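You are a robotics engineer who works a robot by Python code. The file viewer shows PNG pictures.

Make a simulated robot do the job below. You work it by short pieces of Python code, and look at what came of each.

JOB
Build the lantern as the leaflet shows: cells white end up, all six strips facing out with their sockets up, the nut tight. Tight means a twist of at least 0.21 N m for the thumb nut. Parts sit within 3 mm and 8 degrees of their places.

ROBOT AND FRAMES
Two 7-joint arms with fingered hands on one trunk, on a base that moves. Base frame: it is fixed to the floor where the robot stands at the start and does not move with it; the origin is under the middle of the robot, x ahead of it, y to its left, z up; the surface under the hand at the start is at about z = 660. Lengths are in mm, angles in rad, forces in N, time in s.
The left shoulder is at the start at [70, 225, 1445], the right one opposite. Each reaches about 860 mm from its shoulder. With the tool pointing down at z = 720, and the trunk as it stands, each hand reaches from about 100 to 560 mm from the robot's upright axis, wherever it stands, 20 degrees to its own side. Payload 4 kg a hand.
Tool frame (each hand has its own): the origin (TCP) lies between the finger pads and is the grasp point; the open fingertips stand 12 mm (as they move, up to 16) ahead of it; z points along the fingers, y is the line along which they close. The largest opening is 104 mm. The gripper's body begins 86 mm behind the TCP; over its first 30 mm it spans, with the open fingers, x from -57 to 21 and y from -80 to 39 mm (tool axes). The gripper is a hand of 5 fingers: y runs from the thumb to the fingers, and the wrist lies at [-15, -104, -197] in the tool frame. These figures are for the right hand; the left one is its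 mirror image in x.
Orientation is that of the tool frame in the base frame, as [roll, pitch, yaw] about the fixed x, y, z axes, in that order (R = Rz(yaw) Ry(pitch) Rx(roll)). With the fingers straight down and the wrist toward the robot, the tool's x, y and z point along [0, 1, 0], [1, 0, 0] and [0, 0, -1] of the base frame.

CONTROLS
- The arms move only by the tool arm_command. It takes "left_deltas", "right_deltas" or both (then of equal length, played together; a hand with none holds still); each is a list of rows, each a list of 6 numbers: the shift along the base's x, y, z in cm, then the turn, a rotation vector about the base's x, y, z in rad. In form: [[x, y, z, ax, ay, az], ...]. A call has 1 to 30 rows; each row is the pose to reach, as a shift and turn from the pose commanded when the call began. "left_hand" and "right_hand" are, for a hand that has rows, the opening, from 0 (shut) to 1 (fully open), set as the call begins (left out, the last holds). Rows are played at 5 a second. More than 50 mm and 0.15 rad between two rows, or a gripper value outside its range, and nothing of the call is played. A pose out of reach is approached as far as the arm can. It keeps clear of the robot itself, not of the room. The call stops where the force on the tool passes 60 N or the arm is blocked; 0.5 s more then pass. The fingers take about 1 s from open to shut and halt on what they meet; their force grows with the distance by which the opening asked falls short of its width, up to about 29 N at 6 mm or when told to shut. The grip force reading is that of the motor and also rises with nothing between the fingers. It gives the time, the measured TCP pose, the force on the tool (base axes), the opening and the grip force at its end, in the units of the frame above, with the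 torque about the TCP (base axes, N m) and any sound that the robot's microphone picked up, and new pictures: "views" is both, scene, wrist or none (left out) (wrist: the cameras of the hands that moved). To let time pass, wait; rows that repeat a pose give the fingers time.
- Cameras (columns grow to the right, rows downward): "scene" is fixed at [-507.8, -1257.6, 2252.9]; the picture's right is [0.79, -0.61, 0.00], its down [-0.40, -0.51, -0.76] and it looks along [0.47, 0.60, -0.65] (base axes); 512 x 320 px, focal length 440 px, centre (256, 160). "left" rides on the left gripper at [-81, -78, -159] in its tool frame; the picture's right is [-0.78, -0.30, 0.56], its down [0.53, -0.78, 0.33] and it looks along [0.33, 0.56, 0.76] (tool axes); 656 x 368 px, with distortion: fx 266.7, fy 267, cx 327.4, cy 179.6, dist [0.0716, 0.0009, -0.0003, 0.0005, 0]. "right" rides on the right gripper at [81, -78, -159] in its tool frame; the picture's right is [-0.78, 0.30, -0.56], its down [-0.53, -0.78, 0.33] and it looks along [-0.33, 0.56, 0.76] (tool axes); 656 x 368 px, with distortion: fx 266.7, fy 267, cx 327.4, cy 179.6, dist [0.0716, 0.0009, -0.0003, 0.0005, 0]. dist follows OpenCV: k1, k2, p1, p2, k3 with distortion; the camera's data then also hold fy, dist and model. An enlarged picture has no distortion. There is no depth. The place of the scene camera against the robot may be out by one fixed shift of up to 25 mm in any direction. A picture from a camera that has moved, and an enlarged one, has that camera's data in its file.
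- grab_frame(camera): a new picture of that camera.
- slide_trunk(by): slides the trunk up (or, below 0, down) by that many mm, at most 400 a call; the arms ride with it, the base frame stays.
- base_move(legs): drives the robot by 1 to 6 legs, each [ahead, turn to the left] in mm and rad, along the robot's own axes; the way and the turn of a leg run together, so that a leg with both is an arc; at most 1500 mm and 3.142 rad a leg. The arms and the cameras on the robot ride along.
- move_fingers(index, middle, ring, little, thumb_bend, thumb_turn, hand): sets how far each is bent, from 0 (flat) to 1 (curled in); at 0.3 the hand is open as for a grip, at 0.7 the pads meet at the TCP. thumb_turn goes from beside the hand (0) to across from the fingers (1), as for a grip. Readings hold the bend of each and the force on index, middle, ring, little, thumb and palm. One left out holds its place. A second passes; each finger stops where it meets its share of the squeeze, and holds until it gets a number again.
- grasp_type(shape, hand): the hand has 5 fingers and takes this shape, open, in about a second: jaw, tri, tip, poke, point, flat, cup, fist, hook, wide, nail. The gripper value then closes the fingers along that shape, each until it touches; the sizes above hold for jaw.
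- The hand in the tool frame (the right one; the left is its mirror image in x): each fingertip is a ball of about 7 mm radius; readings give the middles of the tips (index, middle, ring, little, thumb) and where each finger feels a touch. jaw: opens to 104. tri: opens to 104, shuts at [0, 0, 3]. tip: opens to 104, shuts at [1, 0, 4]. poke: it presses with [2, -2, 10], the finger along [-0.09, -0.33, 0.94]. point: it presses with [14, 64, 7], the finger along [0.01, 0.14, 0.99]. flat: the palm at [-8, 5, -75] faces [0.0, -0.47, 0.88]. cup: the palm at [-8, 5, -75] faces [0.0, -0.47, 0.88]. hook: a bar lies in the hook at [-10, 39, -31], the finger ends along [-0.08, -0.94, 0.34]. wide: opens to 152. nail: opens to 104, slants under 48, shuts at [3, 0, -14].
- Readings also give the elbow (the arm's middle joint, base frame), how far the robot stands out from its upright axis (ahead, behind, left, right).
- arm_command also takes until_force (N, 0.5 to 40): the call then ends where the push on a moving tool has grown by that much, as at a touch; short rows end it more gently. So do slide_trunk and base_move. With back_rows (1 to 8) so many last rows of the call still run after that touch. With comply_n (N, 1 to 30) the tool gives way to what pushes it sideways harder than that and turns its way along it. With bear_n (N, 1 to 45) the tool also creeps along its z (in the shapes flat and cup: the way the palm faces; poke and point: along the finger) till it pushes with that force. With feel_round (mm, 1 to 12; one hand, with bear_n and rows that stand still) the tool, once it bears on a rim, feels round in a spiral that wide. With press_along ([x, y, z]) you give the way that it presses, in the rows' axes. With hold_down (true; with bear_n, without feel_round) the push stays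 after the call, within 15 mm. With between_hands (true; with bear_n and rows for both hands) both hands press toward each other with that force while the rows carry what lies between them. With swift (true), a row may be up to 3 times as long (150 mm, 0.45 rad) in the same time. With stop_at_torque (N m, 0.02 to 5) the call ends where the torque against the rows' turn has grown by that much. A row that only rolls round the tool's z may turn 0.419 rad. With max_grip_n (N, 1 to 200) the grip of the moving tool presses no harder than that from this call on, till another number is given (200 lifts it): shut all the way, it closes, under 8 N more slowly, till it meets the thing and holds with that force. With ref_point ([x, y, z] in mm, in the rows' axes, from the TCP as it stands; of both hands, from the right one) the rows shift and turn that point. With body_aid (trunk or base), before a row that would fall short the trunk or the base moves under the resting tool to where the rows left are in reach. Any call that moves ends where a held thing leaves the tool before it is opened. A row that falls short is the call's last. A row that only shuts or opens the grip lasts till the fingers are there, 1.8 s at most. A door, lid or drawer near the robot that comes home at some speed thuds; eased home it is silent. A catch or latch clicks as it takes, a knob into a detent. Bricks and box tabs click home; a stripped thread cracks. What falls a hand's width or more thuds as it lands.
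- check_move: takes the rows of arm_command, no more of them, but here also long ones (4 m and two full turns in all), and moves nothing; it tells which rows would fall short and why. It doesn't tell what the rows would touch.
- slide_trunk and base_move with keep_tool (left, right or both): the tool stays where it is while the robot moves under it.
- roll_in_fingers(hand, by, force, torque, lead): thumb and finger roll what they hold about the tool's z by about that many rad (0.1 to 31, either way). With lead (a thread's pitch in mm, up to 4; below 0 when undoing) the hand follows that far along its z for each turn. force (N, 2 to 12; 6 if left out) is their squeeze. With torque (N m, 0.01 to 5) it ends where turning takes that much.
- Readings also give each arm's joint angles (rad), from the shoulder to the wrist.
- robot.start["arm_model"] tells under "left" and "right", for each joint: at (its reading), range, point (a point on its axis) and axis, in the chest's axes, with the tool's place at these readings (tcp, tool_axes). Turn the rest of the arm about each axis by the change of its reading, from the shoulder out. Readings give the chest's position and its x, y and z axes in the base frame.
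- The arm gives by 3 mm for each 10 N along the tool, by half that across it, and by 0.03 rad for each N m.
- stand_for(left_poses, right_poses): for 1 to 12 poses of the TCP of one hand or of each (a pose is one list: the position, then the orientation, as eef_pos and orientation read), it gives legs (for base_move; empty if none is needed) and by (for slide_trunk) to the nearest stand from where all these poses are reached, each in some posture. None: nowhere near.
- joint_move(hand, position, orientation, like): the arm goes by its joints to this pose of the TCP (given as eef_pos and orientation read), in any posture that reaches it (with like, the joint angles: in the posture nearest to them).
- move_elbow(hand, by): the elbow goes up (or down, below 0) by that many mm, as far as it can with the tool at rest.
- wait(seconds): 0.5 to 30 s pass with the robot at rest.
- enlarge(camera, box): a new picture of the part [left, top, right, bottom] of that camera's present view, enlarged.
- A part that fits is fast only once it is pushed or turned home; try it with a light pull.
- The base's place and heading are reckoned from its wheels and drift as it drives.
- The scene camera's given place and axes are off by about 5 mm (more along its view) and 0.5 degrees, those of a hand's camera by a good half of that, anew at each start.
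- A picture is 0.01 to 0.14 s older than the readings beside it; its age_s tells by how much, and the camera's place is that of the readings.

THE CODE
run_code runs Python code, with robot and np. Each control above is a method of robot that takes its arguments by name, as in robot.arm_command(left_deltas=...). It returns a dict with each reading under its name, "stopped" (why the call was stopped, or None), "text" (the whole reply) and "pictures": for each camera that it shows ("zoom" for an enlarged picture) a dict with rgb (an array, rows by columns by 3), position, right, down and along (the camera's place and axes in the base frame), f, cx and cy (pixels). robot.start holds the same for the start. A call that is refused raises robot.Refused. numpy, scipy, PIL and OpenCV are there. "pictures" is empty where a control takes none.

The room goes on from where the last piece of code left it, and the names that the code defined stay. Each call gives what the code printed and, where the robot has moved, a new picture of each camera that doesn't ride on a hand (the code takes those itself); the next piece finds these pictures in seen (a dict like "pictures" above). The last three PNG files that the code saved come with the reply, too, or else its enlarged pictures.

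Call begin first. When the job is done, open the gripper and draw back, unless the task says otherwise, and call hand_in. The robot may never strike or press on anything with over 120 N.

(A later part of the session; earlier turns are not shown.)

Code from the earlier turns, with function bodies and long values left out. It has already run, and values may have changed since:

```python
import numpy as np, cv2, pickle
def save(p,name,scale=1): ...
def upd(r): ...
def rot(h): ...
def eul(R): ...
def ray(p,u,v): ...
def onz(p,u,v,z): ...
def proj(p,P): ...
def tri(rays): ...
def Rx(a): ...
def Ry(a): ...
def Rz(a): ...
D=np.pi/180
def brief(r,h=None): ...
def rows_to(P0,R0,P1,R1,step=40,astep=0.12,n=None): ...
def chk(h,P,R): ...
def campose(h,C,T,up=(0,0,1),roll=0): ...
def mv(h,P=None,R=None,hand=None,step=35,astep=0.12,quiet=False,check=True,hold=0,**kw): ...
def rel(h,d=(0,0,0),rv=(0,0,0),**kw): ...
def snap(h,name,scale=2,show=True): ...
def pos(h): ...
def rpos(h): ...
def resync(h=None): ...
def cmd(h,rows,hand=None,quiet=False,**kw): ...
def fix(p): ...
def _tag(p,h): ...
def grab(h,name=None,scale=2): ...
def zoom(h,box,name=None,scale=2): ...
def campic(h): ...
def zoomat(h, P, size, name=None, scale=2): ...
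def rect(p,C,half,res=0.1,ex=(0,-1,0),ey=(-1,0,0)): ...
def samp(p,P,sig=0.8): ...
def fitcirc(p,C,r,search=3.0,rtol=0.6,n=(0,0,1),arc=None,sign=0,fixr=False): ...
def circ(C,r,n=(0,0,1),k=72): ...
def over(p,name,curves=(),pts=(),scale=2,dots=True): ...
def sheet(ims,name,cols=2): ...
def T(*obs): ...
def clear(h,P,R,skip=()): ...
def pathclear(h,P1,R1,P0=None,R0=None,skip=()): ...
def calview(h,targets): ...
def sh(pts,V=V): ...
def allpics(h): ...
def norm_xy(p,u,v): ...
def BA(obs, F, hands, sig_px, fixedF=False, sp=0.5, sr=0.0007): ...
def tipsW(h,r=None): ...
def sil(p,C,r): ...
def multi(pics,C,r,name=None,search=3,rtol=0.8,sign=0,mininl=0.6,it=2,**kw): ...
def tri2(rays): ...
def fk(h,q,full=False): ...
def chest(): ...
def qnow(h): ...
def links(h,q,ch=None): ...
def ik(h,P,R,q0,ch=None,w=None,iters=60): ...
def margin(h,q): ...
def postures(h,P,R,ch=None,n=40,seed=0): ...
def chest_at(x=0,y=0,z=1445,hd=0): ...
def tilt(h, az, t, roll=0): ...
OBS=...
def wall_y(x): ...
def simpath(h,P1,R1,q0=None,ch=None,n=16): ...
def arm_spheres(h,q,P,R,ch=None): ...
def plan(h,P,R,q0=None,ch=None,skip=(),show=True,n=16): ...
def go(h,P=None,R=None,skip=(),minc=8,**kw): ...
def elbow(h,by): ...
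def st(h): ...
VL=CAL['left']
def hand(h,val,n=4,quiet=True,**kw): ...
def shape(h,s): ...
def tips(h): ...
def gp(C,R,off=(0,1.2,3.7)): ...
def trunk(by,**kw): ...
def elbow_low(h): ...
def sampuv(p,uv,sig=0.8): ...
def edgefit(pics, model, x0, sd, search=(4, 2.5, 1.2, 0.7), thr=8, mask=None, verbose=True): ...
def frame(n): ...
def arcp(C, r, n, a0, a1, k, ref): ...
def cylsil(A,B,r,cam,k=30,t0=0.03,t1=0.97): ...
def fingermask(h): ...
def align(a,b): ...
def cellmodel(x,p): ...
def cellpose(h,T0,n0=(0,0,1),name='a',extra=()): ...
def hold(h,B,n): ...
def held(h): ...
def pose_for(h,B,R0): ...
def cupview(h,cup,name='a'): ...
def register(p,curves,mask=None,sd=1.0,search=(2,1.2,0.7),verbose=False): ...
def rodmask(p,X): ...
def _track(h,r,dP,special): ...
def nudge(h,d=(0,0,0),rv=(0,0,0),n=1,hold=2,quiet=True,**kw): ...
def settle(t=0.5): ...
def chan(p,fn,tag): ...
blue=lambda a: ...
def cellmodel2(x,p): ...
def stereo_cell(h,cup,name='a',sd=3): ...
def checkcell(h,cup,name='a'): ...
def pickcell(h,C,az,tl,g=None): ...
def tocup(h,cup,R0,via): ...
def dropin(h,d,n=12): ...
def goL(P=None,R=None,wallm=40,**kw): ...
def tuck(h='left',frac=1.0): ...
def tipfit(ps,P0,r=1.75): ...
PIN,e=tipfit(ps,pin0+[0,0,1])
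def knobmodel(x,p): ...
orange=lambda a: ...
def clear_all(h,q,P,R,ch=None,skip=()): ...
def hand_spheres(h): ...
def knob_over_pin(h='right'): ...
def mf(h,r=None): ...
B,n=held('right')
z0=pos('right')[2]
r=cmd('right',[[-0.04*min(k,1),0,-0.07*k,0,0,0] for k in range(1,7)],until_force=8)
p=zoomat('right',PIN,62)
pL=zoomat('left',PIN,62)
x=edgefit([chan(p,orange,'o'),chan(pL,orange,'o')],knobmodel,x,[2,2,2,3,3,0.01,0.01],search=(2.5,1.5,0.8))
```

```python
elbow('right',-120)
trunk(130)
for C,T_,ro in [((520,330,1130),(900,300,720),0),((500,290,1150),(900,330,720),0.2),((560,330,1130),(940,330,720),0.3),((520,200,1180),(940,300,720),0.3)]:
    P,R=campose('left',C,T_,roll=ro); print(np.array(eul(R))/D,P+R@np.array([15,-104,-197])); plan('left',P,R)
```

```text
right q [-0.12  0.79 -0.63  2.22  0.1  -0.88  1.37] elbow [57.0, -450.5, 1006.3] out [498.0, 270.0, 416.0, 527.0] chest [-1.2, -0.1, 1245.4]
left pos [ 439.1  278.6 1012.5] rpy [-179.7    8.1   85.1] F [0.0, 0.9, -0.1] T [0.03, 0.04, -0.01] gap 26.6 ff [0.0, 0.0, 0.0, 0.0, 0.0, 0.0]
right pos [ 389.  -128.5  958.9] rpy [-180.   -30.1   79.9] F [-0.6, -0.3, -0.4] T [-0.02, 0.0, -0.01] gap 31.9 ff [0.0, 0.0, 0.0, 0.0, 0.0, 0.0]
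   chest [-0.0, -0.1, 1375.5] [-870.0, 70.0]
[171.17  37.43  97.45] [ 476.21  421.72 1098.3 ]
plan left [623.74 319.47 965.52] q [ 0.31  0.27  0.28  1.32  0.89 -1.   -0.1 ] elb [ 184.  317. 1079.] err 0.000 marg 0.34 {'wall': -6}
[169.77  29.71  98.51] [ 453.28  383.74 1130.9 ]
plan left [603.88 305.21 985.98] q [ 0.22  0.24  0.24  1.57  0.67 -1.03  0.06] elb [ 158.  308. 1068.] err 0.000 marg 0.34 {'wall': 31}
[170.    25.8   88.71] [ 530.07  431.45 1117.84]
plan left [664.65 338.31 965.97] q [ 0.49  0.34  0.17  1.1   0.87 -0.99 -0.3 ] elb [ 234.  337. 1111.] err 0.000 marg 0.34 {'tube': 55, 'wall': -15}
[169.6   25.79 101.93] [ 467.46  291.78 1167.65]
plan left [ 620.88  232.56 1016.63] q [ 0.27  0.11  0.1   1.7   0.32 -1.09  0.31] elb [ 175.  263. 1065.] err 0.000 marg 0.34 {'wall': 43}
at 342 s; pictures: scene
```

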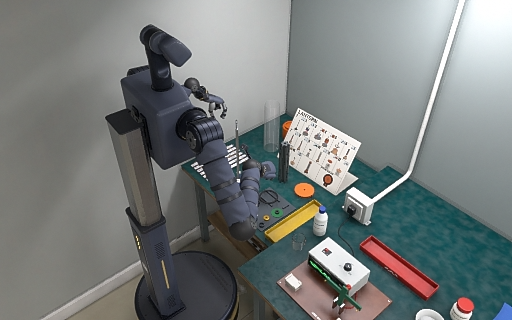

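```python
HS0=np.array([945,280,740.]); TB0=np.array([772,262,950.]); HP=[]
def hview(h='left'):
    settle(); v=dict(full=grab(h))
    for n,(P,s) in dict(hs=(HS0-[0,0,30],190),tb=(TB0,150),tf=((772,262,662),150),core=((650,18,915),90),cf=((650,18,662),90)).items():
        try: v[n]=zoomat(h,P,s)
        except ValueError: pass
    HP.append(v); return v
P,R=campose('left',(520,200,1180),(940,300,720),roll=0.3); goL(P,R); v=hview()
P,R=campose('left',(650,200,1230),(900,330,720),roll=0.3); plan('left',P,R); goL(P,R); v=hview()
sheet([over(v['full'],None,scale=1.5) for v in HP]+[over(v['hs'],None,scale=1.5) for v in HP],'s')
```

```text
left pos [ 619.   229.  1018.9] rpy [169.6  26.  101.9] F [0.8, 0.3, 0.1] T [-0.01, 0.0, -0.04] gap 26.6 ff [0.0, 0.0, 0.0, 0.0, 0.0, 0.0]
    elbow [172.9, 289.5, 1066.7] pred [ 175.  263. 1065.] q [ 0.26  0.2   0.01  1.71  0.35 -1.06  0.42] {}
plan left [ 701.32  236.05 1045.63] q [ 0.64  0.11  0.01  1.33  0.14 -1.28  0.66] elb [ 281.  262. 1124.] err 0.000 marg 0.51 {}
left pos [ 701.3  237.2 1044.6] rpy [-174.2   25.1  123.1] F [-0.2, -0.3, 0.5] T [0.0, 0.0, -0.01] gap 26.6 ff [0.1, 0.0, 0.1, 0.0, 0.0, 0.1]
    elbow [284.0, 287.7, 1132.5] pred [ 282.  261. 1123.] q [ 0.65  0.19 -0.1   1.32  0.22 -1.26  0.75] {}
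at 346 s; pictures: scene, s.png
```

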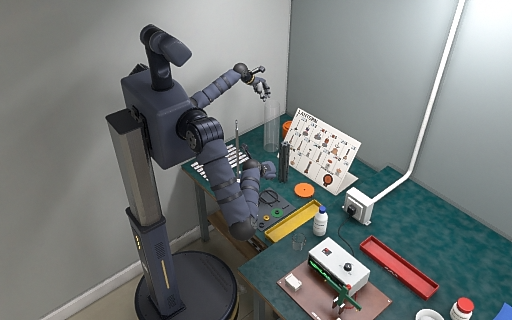

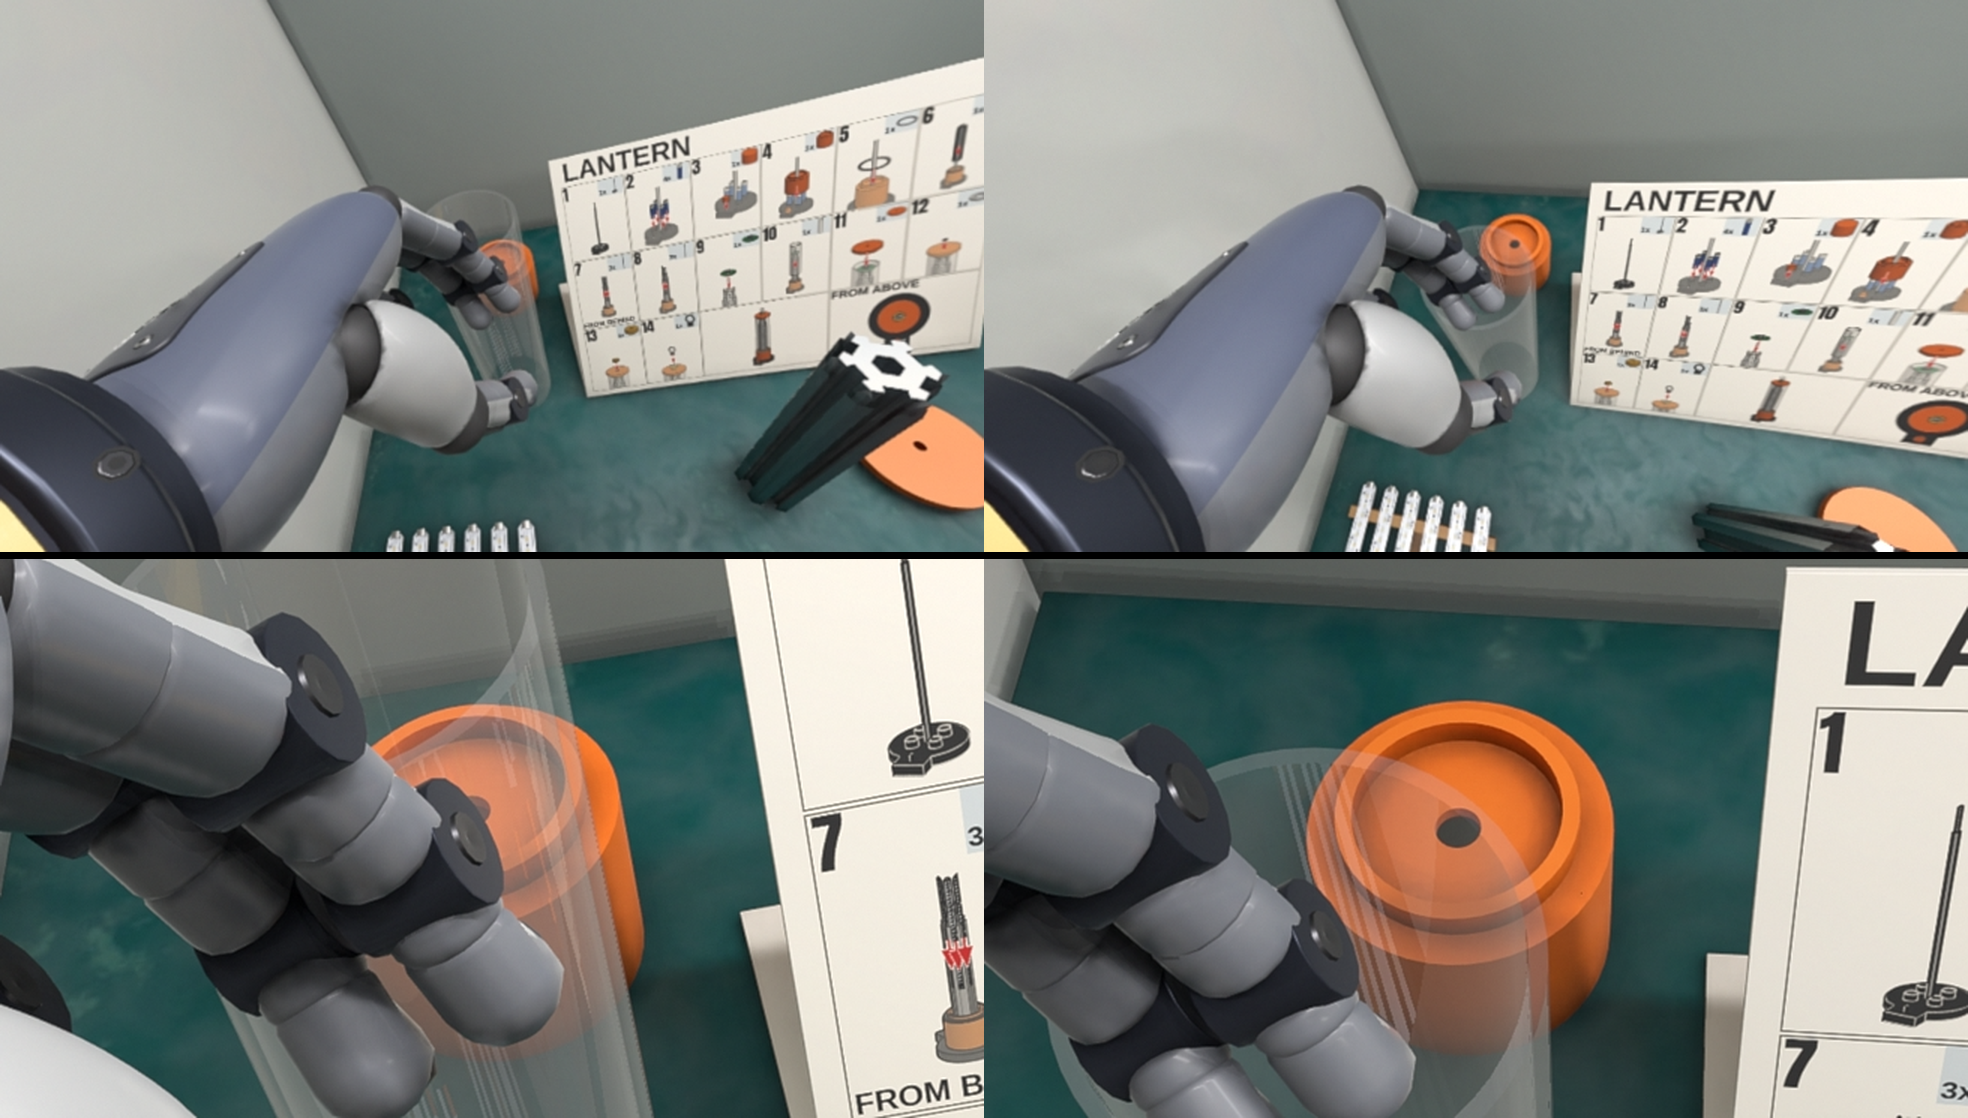

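```python
shape('left','jaw'); hand('left',1); HP=[]
v=hview()
P,R=campose('left',(560,260,1200),(900,400,720),roll=0.35); plan('left',P,R); goL(P,R); v=hview()
P,R=campose('left',(520,190,1230),(900,330,720),roll=0.3); plan('left',P,R); goL(P,R); v=hview()
shape('right','jaw'); hand('right',1)
P,R=campose('right',(520,-80,1130),(860,60,790),roll=-0.1); plan('right',P,R); go('right',P,R); v=hview('right')
sheet([over(v['full'],None,scale=1.5) for v in HP],'s')
sheet([v[k]['rgb'] for v in HP for k in ('hs','tb','tf') if k in v],'s2',3)
```

```text
plan left [ 638.66  303.24 1027.17] q [ 0.38  0.36 -0.01  1.58  0.41 -1.14  0.54] elb [ 201.  341. 1096.] err 0.000 marg 0.60 {'tube': 61, 'wall': 55}
left pos [ 638.5  303.4 1026.8] rpy [175.6  24.2 111.5] F [0.4, 0.8, 1.1] T [-0.01, -0.03, -0.01] gap 96.3 ff [0.0, 0.0, 0.0, 0.0, 0.0, 0.1]
    elbow [201.6, 348.4, 1092.8] pred [ 202.  342. 1096.] q [ 0.37  0.37 -0.02  1.59  0.41 -1.13  0.56] {}
plan left [ 603.3   229.55 1058.47] q [ 0.3   0.28 -0.08  1.85  0.27 -1.27  0.71] elb [ 182.  315. 1078.] err 0.000 marg 0.67 {'wall': 51}
left pos [ 601.   230.9 1057.9] rpy [174.9  25.7 111.1] F [-0.1, -0.2, 0.5] T [0.03, -0.02, 0.02] gap 96.3 ff [0.1, 0.0, 0.0, 0.0, 0.0, 0.1]
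    elbow [180.4, 314.5, 1077.6] pred [ 182.  314. 1078.] q [ 0.29  0.28 -0.07  1.85  0.27 -1.27  0.7 ] {}
plan right [628.03 -36.86 973.81] q [ 0.73  0.5  -1.08  1.34  0.91 -0.39  0.66] elb [ 275. -370. 1161.] err 0.000 marg 0.29 {'core': 57}
right pos [626.  -37.7 974.3] rpy [165.5 -33.7 107.9] F [0.2, -0.1, 0.6] T [0.02, -0.02, -0.03] gap 96.8 ff [0.1, 0.1, 0.0, 0.0, 0.1, 0.0]
    elbow [272.7, -371.2, 1159.1] pred [ 276. -370. 1160.] q [ 0.72  0.51 -1.06  1.36  0.91 -0.41  0.65] {}
at 359 s; pictures: scene, s.png, s2.png
```

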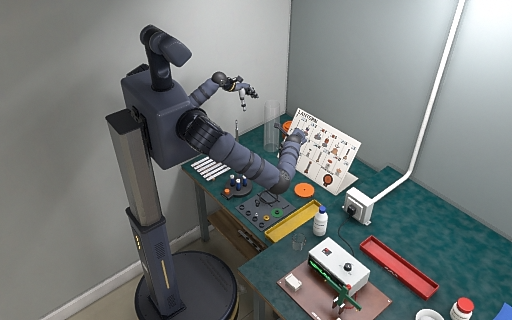

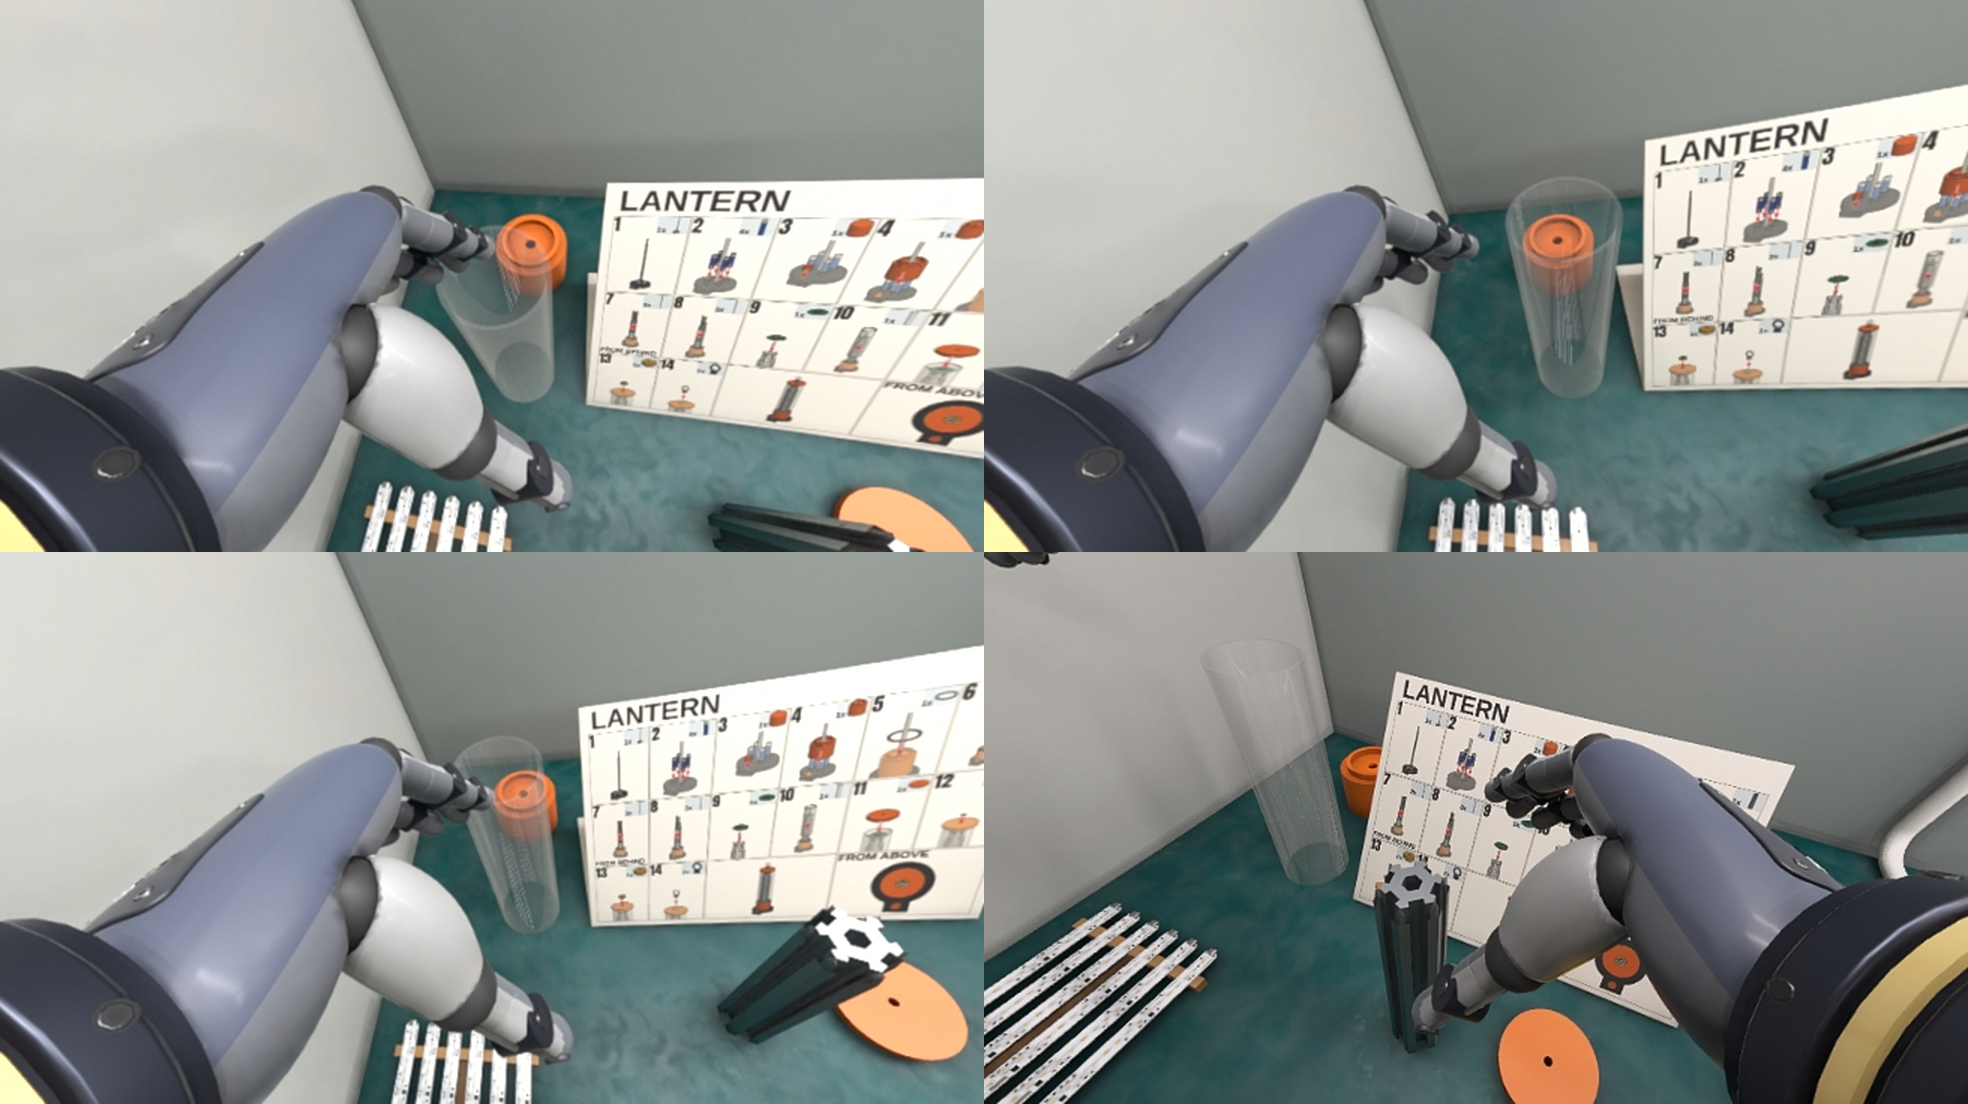

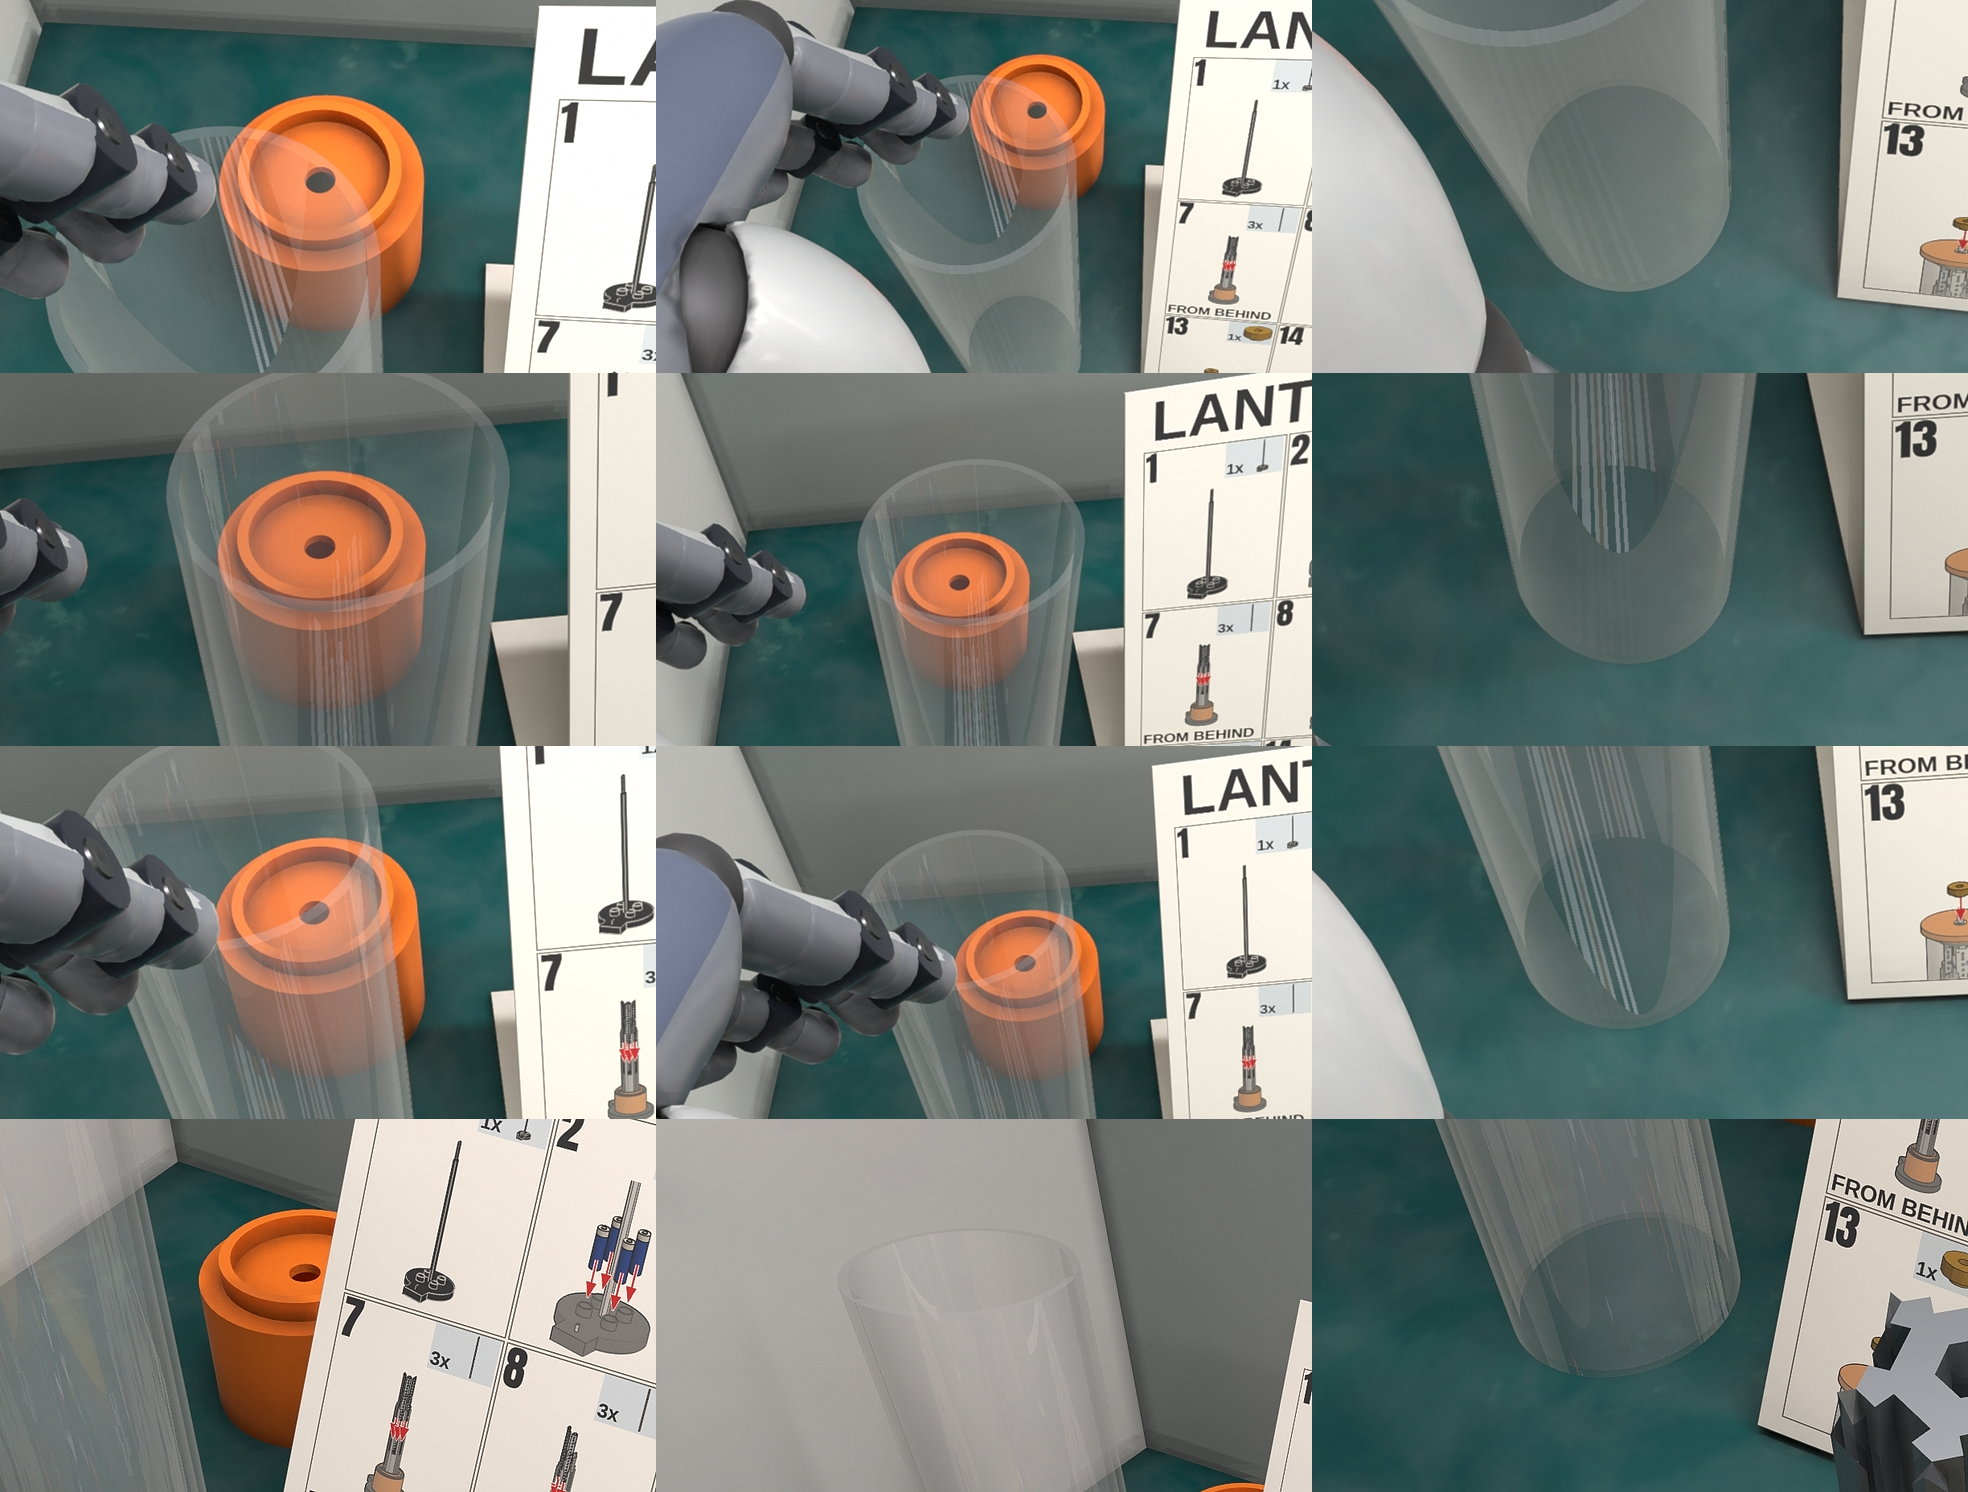

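```python
hp=[v['hs'] for v in HP]
Hh,e=tri([ray(hp[0],320,180),ray(hp[1],320,547-373),ray(hp[2],314,912-746),ray(hp[3],305,1273-1119)]); print('hole',Hh,np.array(e))
def hsmodel(x,p):
    c=np.r_[x[:2],0]; k=np.array([0,0,1.]); cam=p['position']; zs,zl,R,ro,ri,rh,zb,zf=x[2:10]
    return [arcp(c+k*zs,R,k,-120,120,60,cam),arcp(c+k*zl,ro,k,0,355,70,cam),arcp(c+k*zl,ri,k,0,355,70,cam),arcp(c+k*zf,rh,k,0,350,30,cam),arcp(c+k*zb,R,k,-80,80,40,cam),arcp(c+k*zs,ro,k,-70,70,30,cam)]+cylsil(c+k*zb,c+k*zs,R,cam)
x=[Hh[0],Hh[1],Hh[2],Hh[2]+10,52,42,36,7.3,662,Hh[2]]
for s in [(6,4,2.5),(2.5,1.5,1.0)]: x=edgefit(hp,hsmodel,x,[3,3,3,3,3,3,3,1,3,3],search=s)
HSx=x; sheet([over(p,None,hsmodel(x,p),scale=1.5) for p in hp],'s')
tp=[v['tb'] for v in HP]; tf=[v['tf'] for v in HP]
Tt,e=tri([ray(tp[1],972-656,543-373),ray(tp[2],965-656,905-746),ray(tp[3],958-656,1272-1119)]); print('tube top',Tt,np.array(e))
def tbmodel(x,p):
    c=np.r_[x[:2],0]; k=np.array([0,0,1.]); cam=p['position']
    return [arcp(c+k*x[2],x[3],k,0,355,70,cam),arcp(c+k*x[2],x[4],k,0,355,70,cam),arcp(c+k*x[5],x[3],k,-80,80,40,cam)]+cylsil(c+k*x[5],c+k*x[2],x[3],cam,k=60)
x=[*Tt,45,42,662]
for s in [(5,3),(2,1.2,0.8)]: x=edgefit(tp+tf,tbmodel,x,[3,3,3,2,2,2],search=s,thr=4)
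TBx=x; sheet([over(p,None,tbmodel(x,p),scale=1) for p in tp+tf],'s2',3)
fu=[v['full'] for v in HP]
def T4(*pts): return tri([ray(fu[int(y//552)*2+int(x//984)],(x%984)/1.5,(y%552)/1.5) for x,y in pts])
print('leaf top left',T4((607,183),(1646,140),(579,708),(1396,672)))
print('leaf bot left',T4((587,404),(1645,390),(591,925),(1354,899)))
print('foot corner',T4((588,273),(1616,266),(577,817)))
print('table corner',T4((435,190),(1450,213),(1334,732)))
```

```text
hole [936.23 283.88 733.17] [1.76 1.16 1.44 1.04]
   edgefit [938.54 284.87 732.28 743.3   50.14  39.55  39.56   7.48 660.23 732.22] inl [5, 9, 10, 1, 4, 2, 0, 1, 7, 9, 12, 2, 4, 2, 5, 2, 51, 53, 55, 30, 16, 25, 30, 26, 32, 41, 42, 30, 10, 18, 2, 28]
   edgefit [938.7  284.9  732.25 743.24  50.19  39.57  39.56   7.5  660.54 732.24] inl [7, 14, 14, 1, 4, 6, 0, 0, 9, 10, 9, 2, 3, 2, 4, 3, 51, 57, 58, 30, 16, 27, 30, 27, 32, 43, 43, 30, 16, 18, 1, 28]
tube top [773.26 268.53 961.12] [2.   2.41 0.41]
   edgefit [776.67 271.04 960.3   43.86  43.25 661.26] inl [9, 7, 3, 15, 35, 11, 14, 0, 15, 30, 15, 10, 0, 17, 0, 17, 28, 0, 9, 0, 1, 1, 1, 1, 20, 0, 0, 4, 0, 11, 0, 0, 34, 24, 0, 0, 0, 25, 16, 0]
   edgefit [776.78 271.22 960.38  43.81  43.31 661.08] inl [9, 13, 1, 19, 39, 13, 15, 0, 30, 32, 20, 18, 0, 2, 0, 30, 56, 0, 17, 0, 1, 5, 6, 27, 45, 0, 0, 4, 9, 28, 0, 0, 19, 20, 0, 0, 0, 28, 16, 0]
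leaf top left (array([895.28, 195.21, 926.78]), [0.4678108993470301, 0.29273021627122225, 0.9428864944695149, 0.7384976052820541])
leaf bot left (array([746.74, 181.  , 667.04]), [2.4086240310148788, 1.0754693255178056, 2.2510262341916483, 1.054208746491942])
foot corner (array([930.48, 200.45, 674.63]), [1.738291504637322, 1.8076076851921903, 1.6932769160894818])
table corner (array([1067.29,  487.64,  661.6 ]), [2.6007482491750316, 1.8573978177537351, 1.431651973613959])
at 359 s; pictures: s.png, s2.png
```

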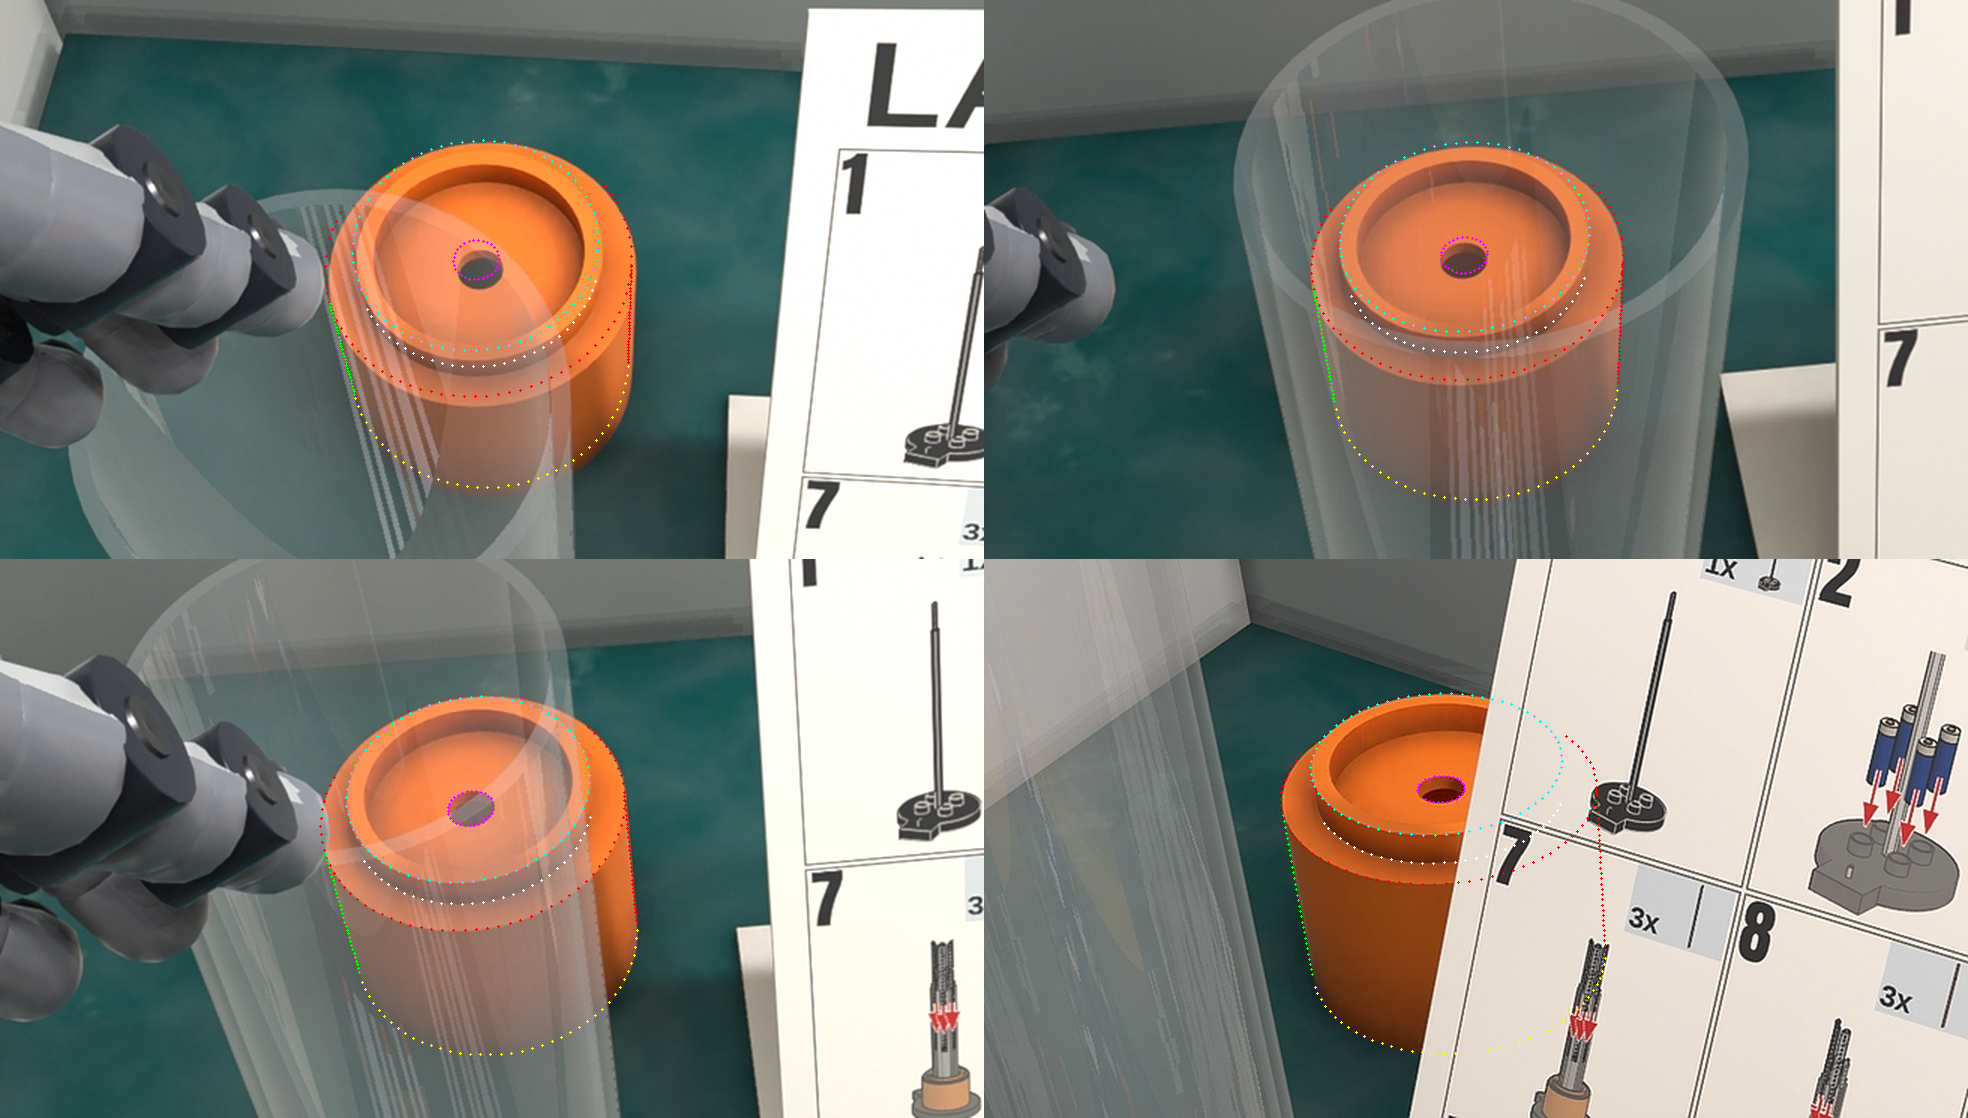

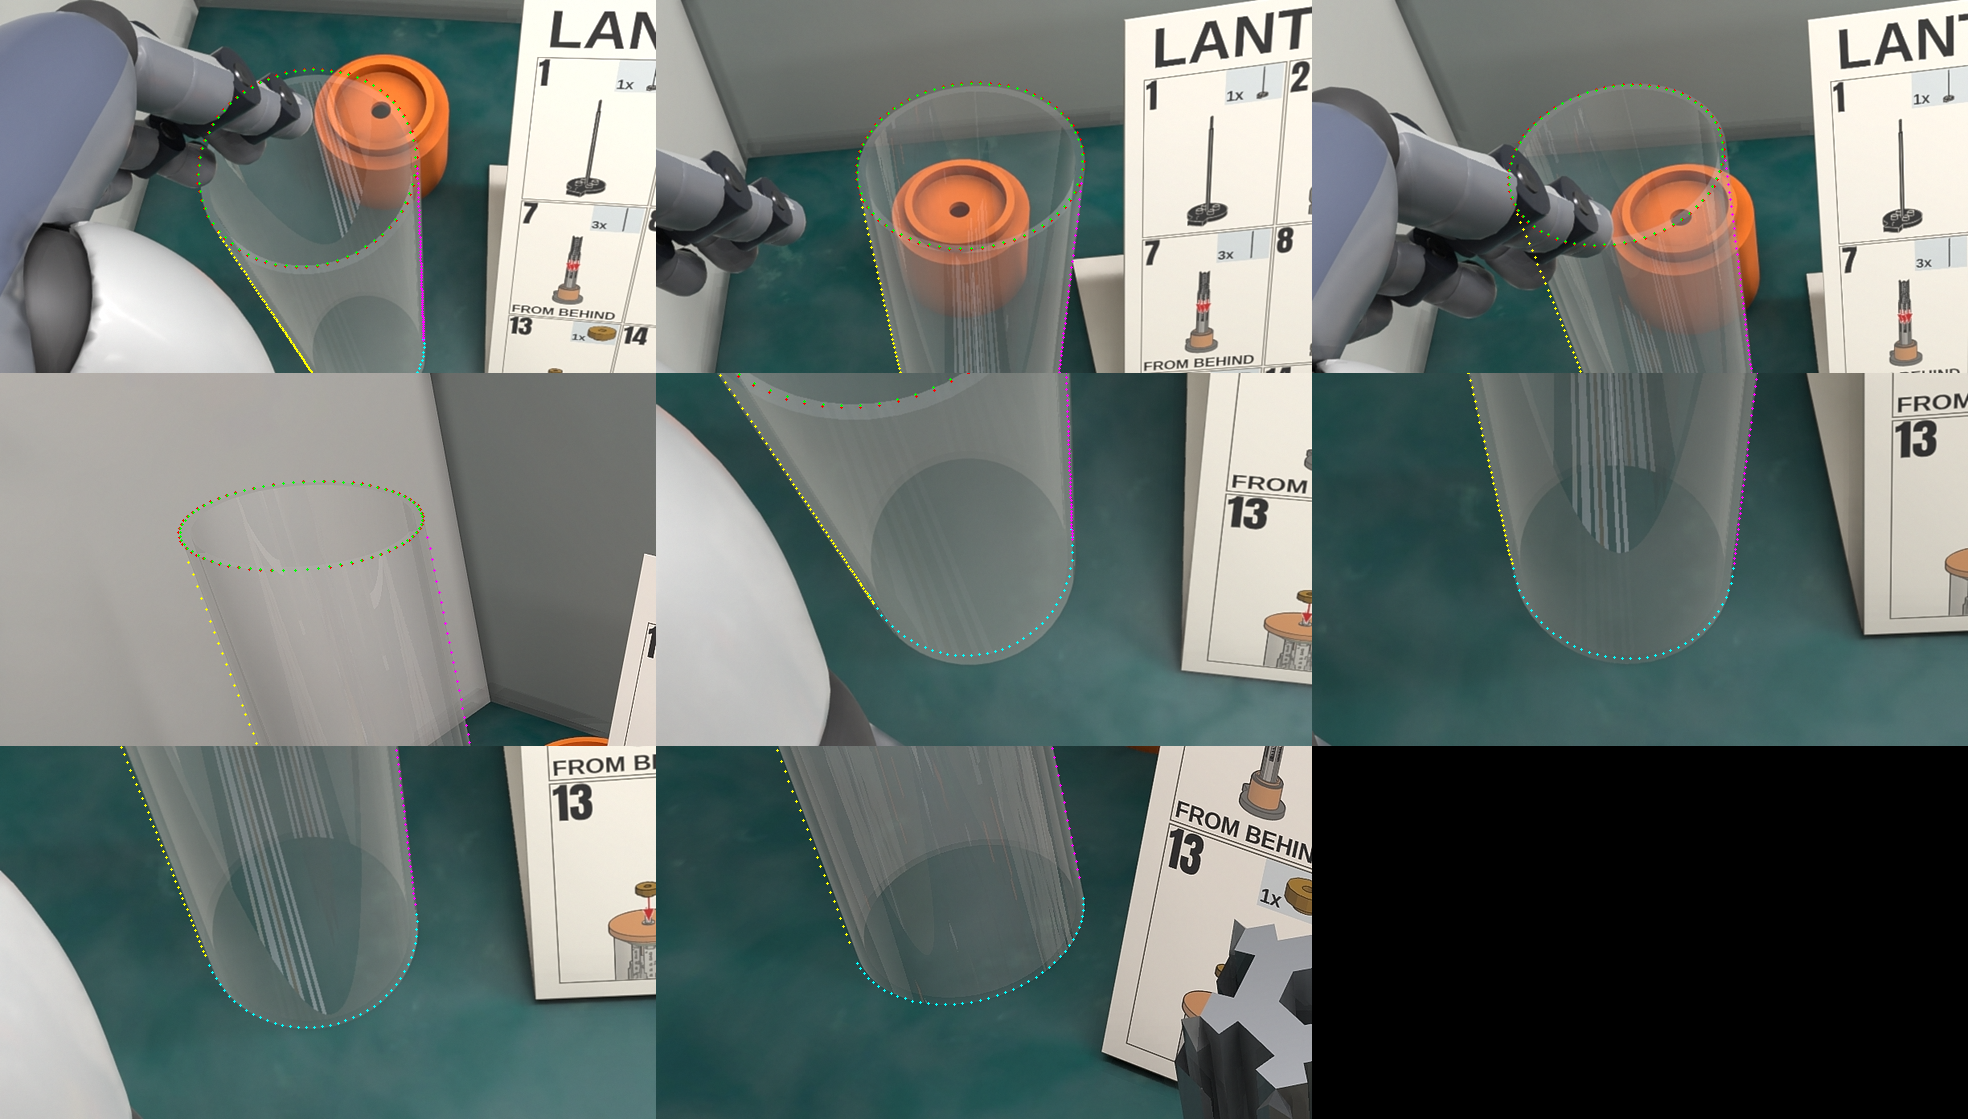

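```python
HS=np.array([937.3,284.3,661.]); TB=np.array([775.3,270.,661.])
OBS['tube']=(TB[0],TB[1],45,660,962)
go('right',(470,-180,1000),tilt('right',85,20),quiet=True)
z=zoom('scene',[150,195,280,320],'z',3); zc=dict(z); zc['position']=z['position']+np.array([4,23.5,0])
print(z['rgb'].shape)
print('red thing',[onz(VL[5]['full'],588,262,zz) for zz in (0,200,400)],[onz(VL[4]['full'],1110-656,710-368,zz) for zz in (0,200,400)])
```

```text
(320, 512, 3)
red thing [array([-171.19, -739.86,    0.  ]), array([ -50.84, -553.64,  200.  ]), array([  69.52, -367.41,  400.  ])] [array([-104.34, -836.32,    0.  ]), array([  -5.25, -624.77,  200.  ]), array([  93.85, -413.22,  400.  ])]
at 363 s; pictures: scene, z.png
```

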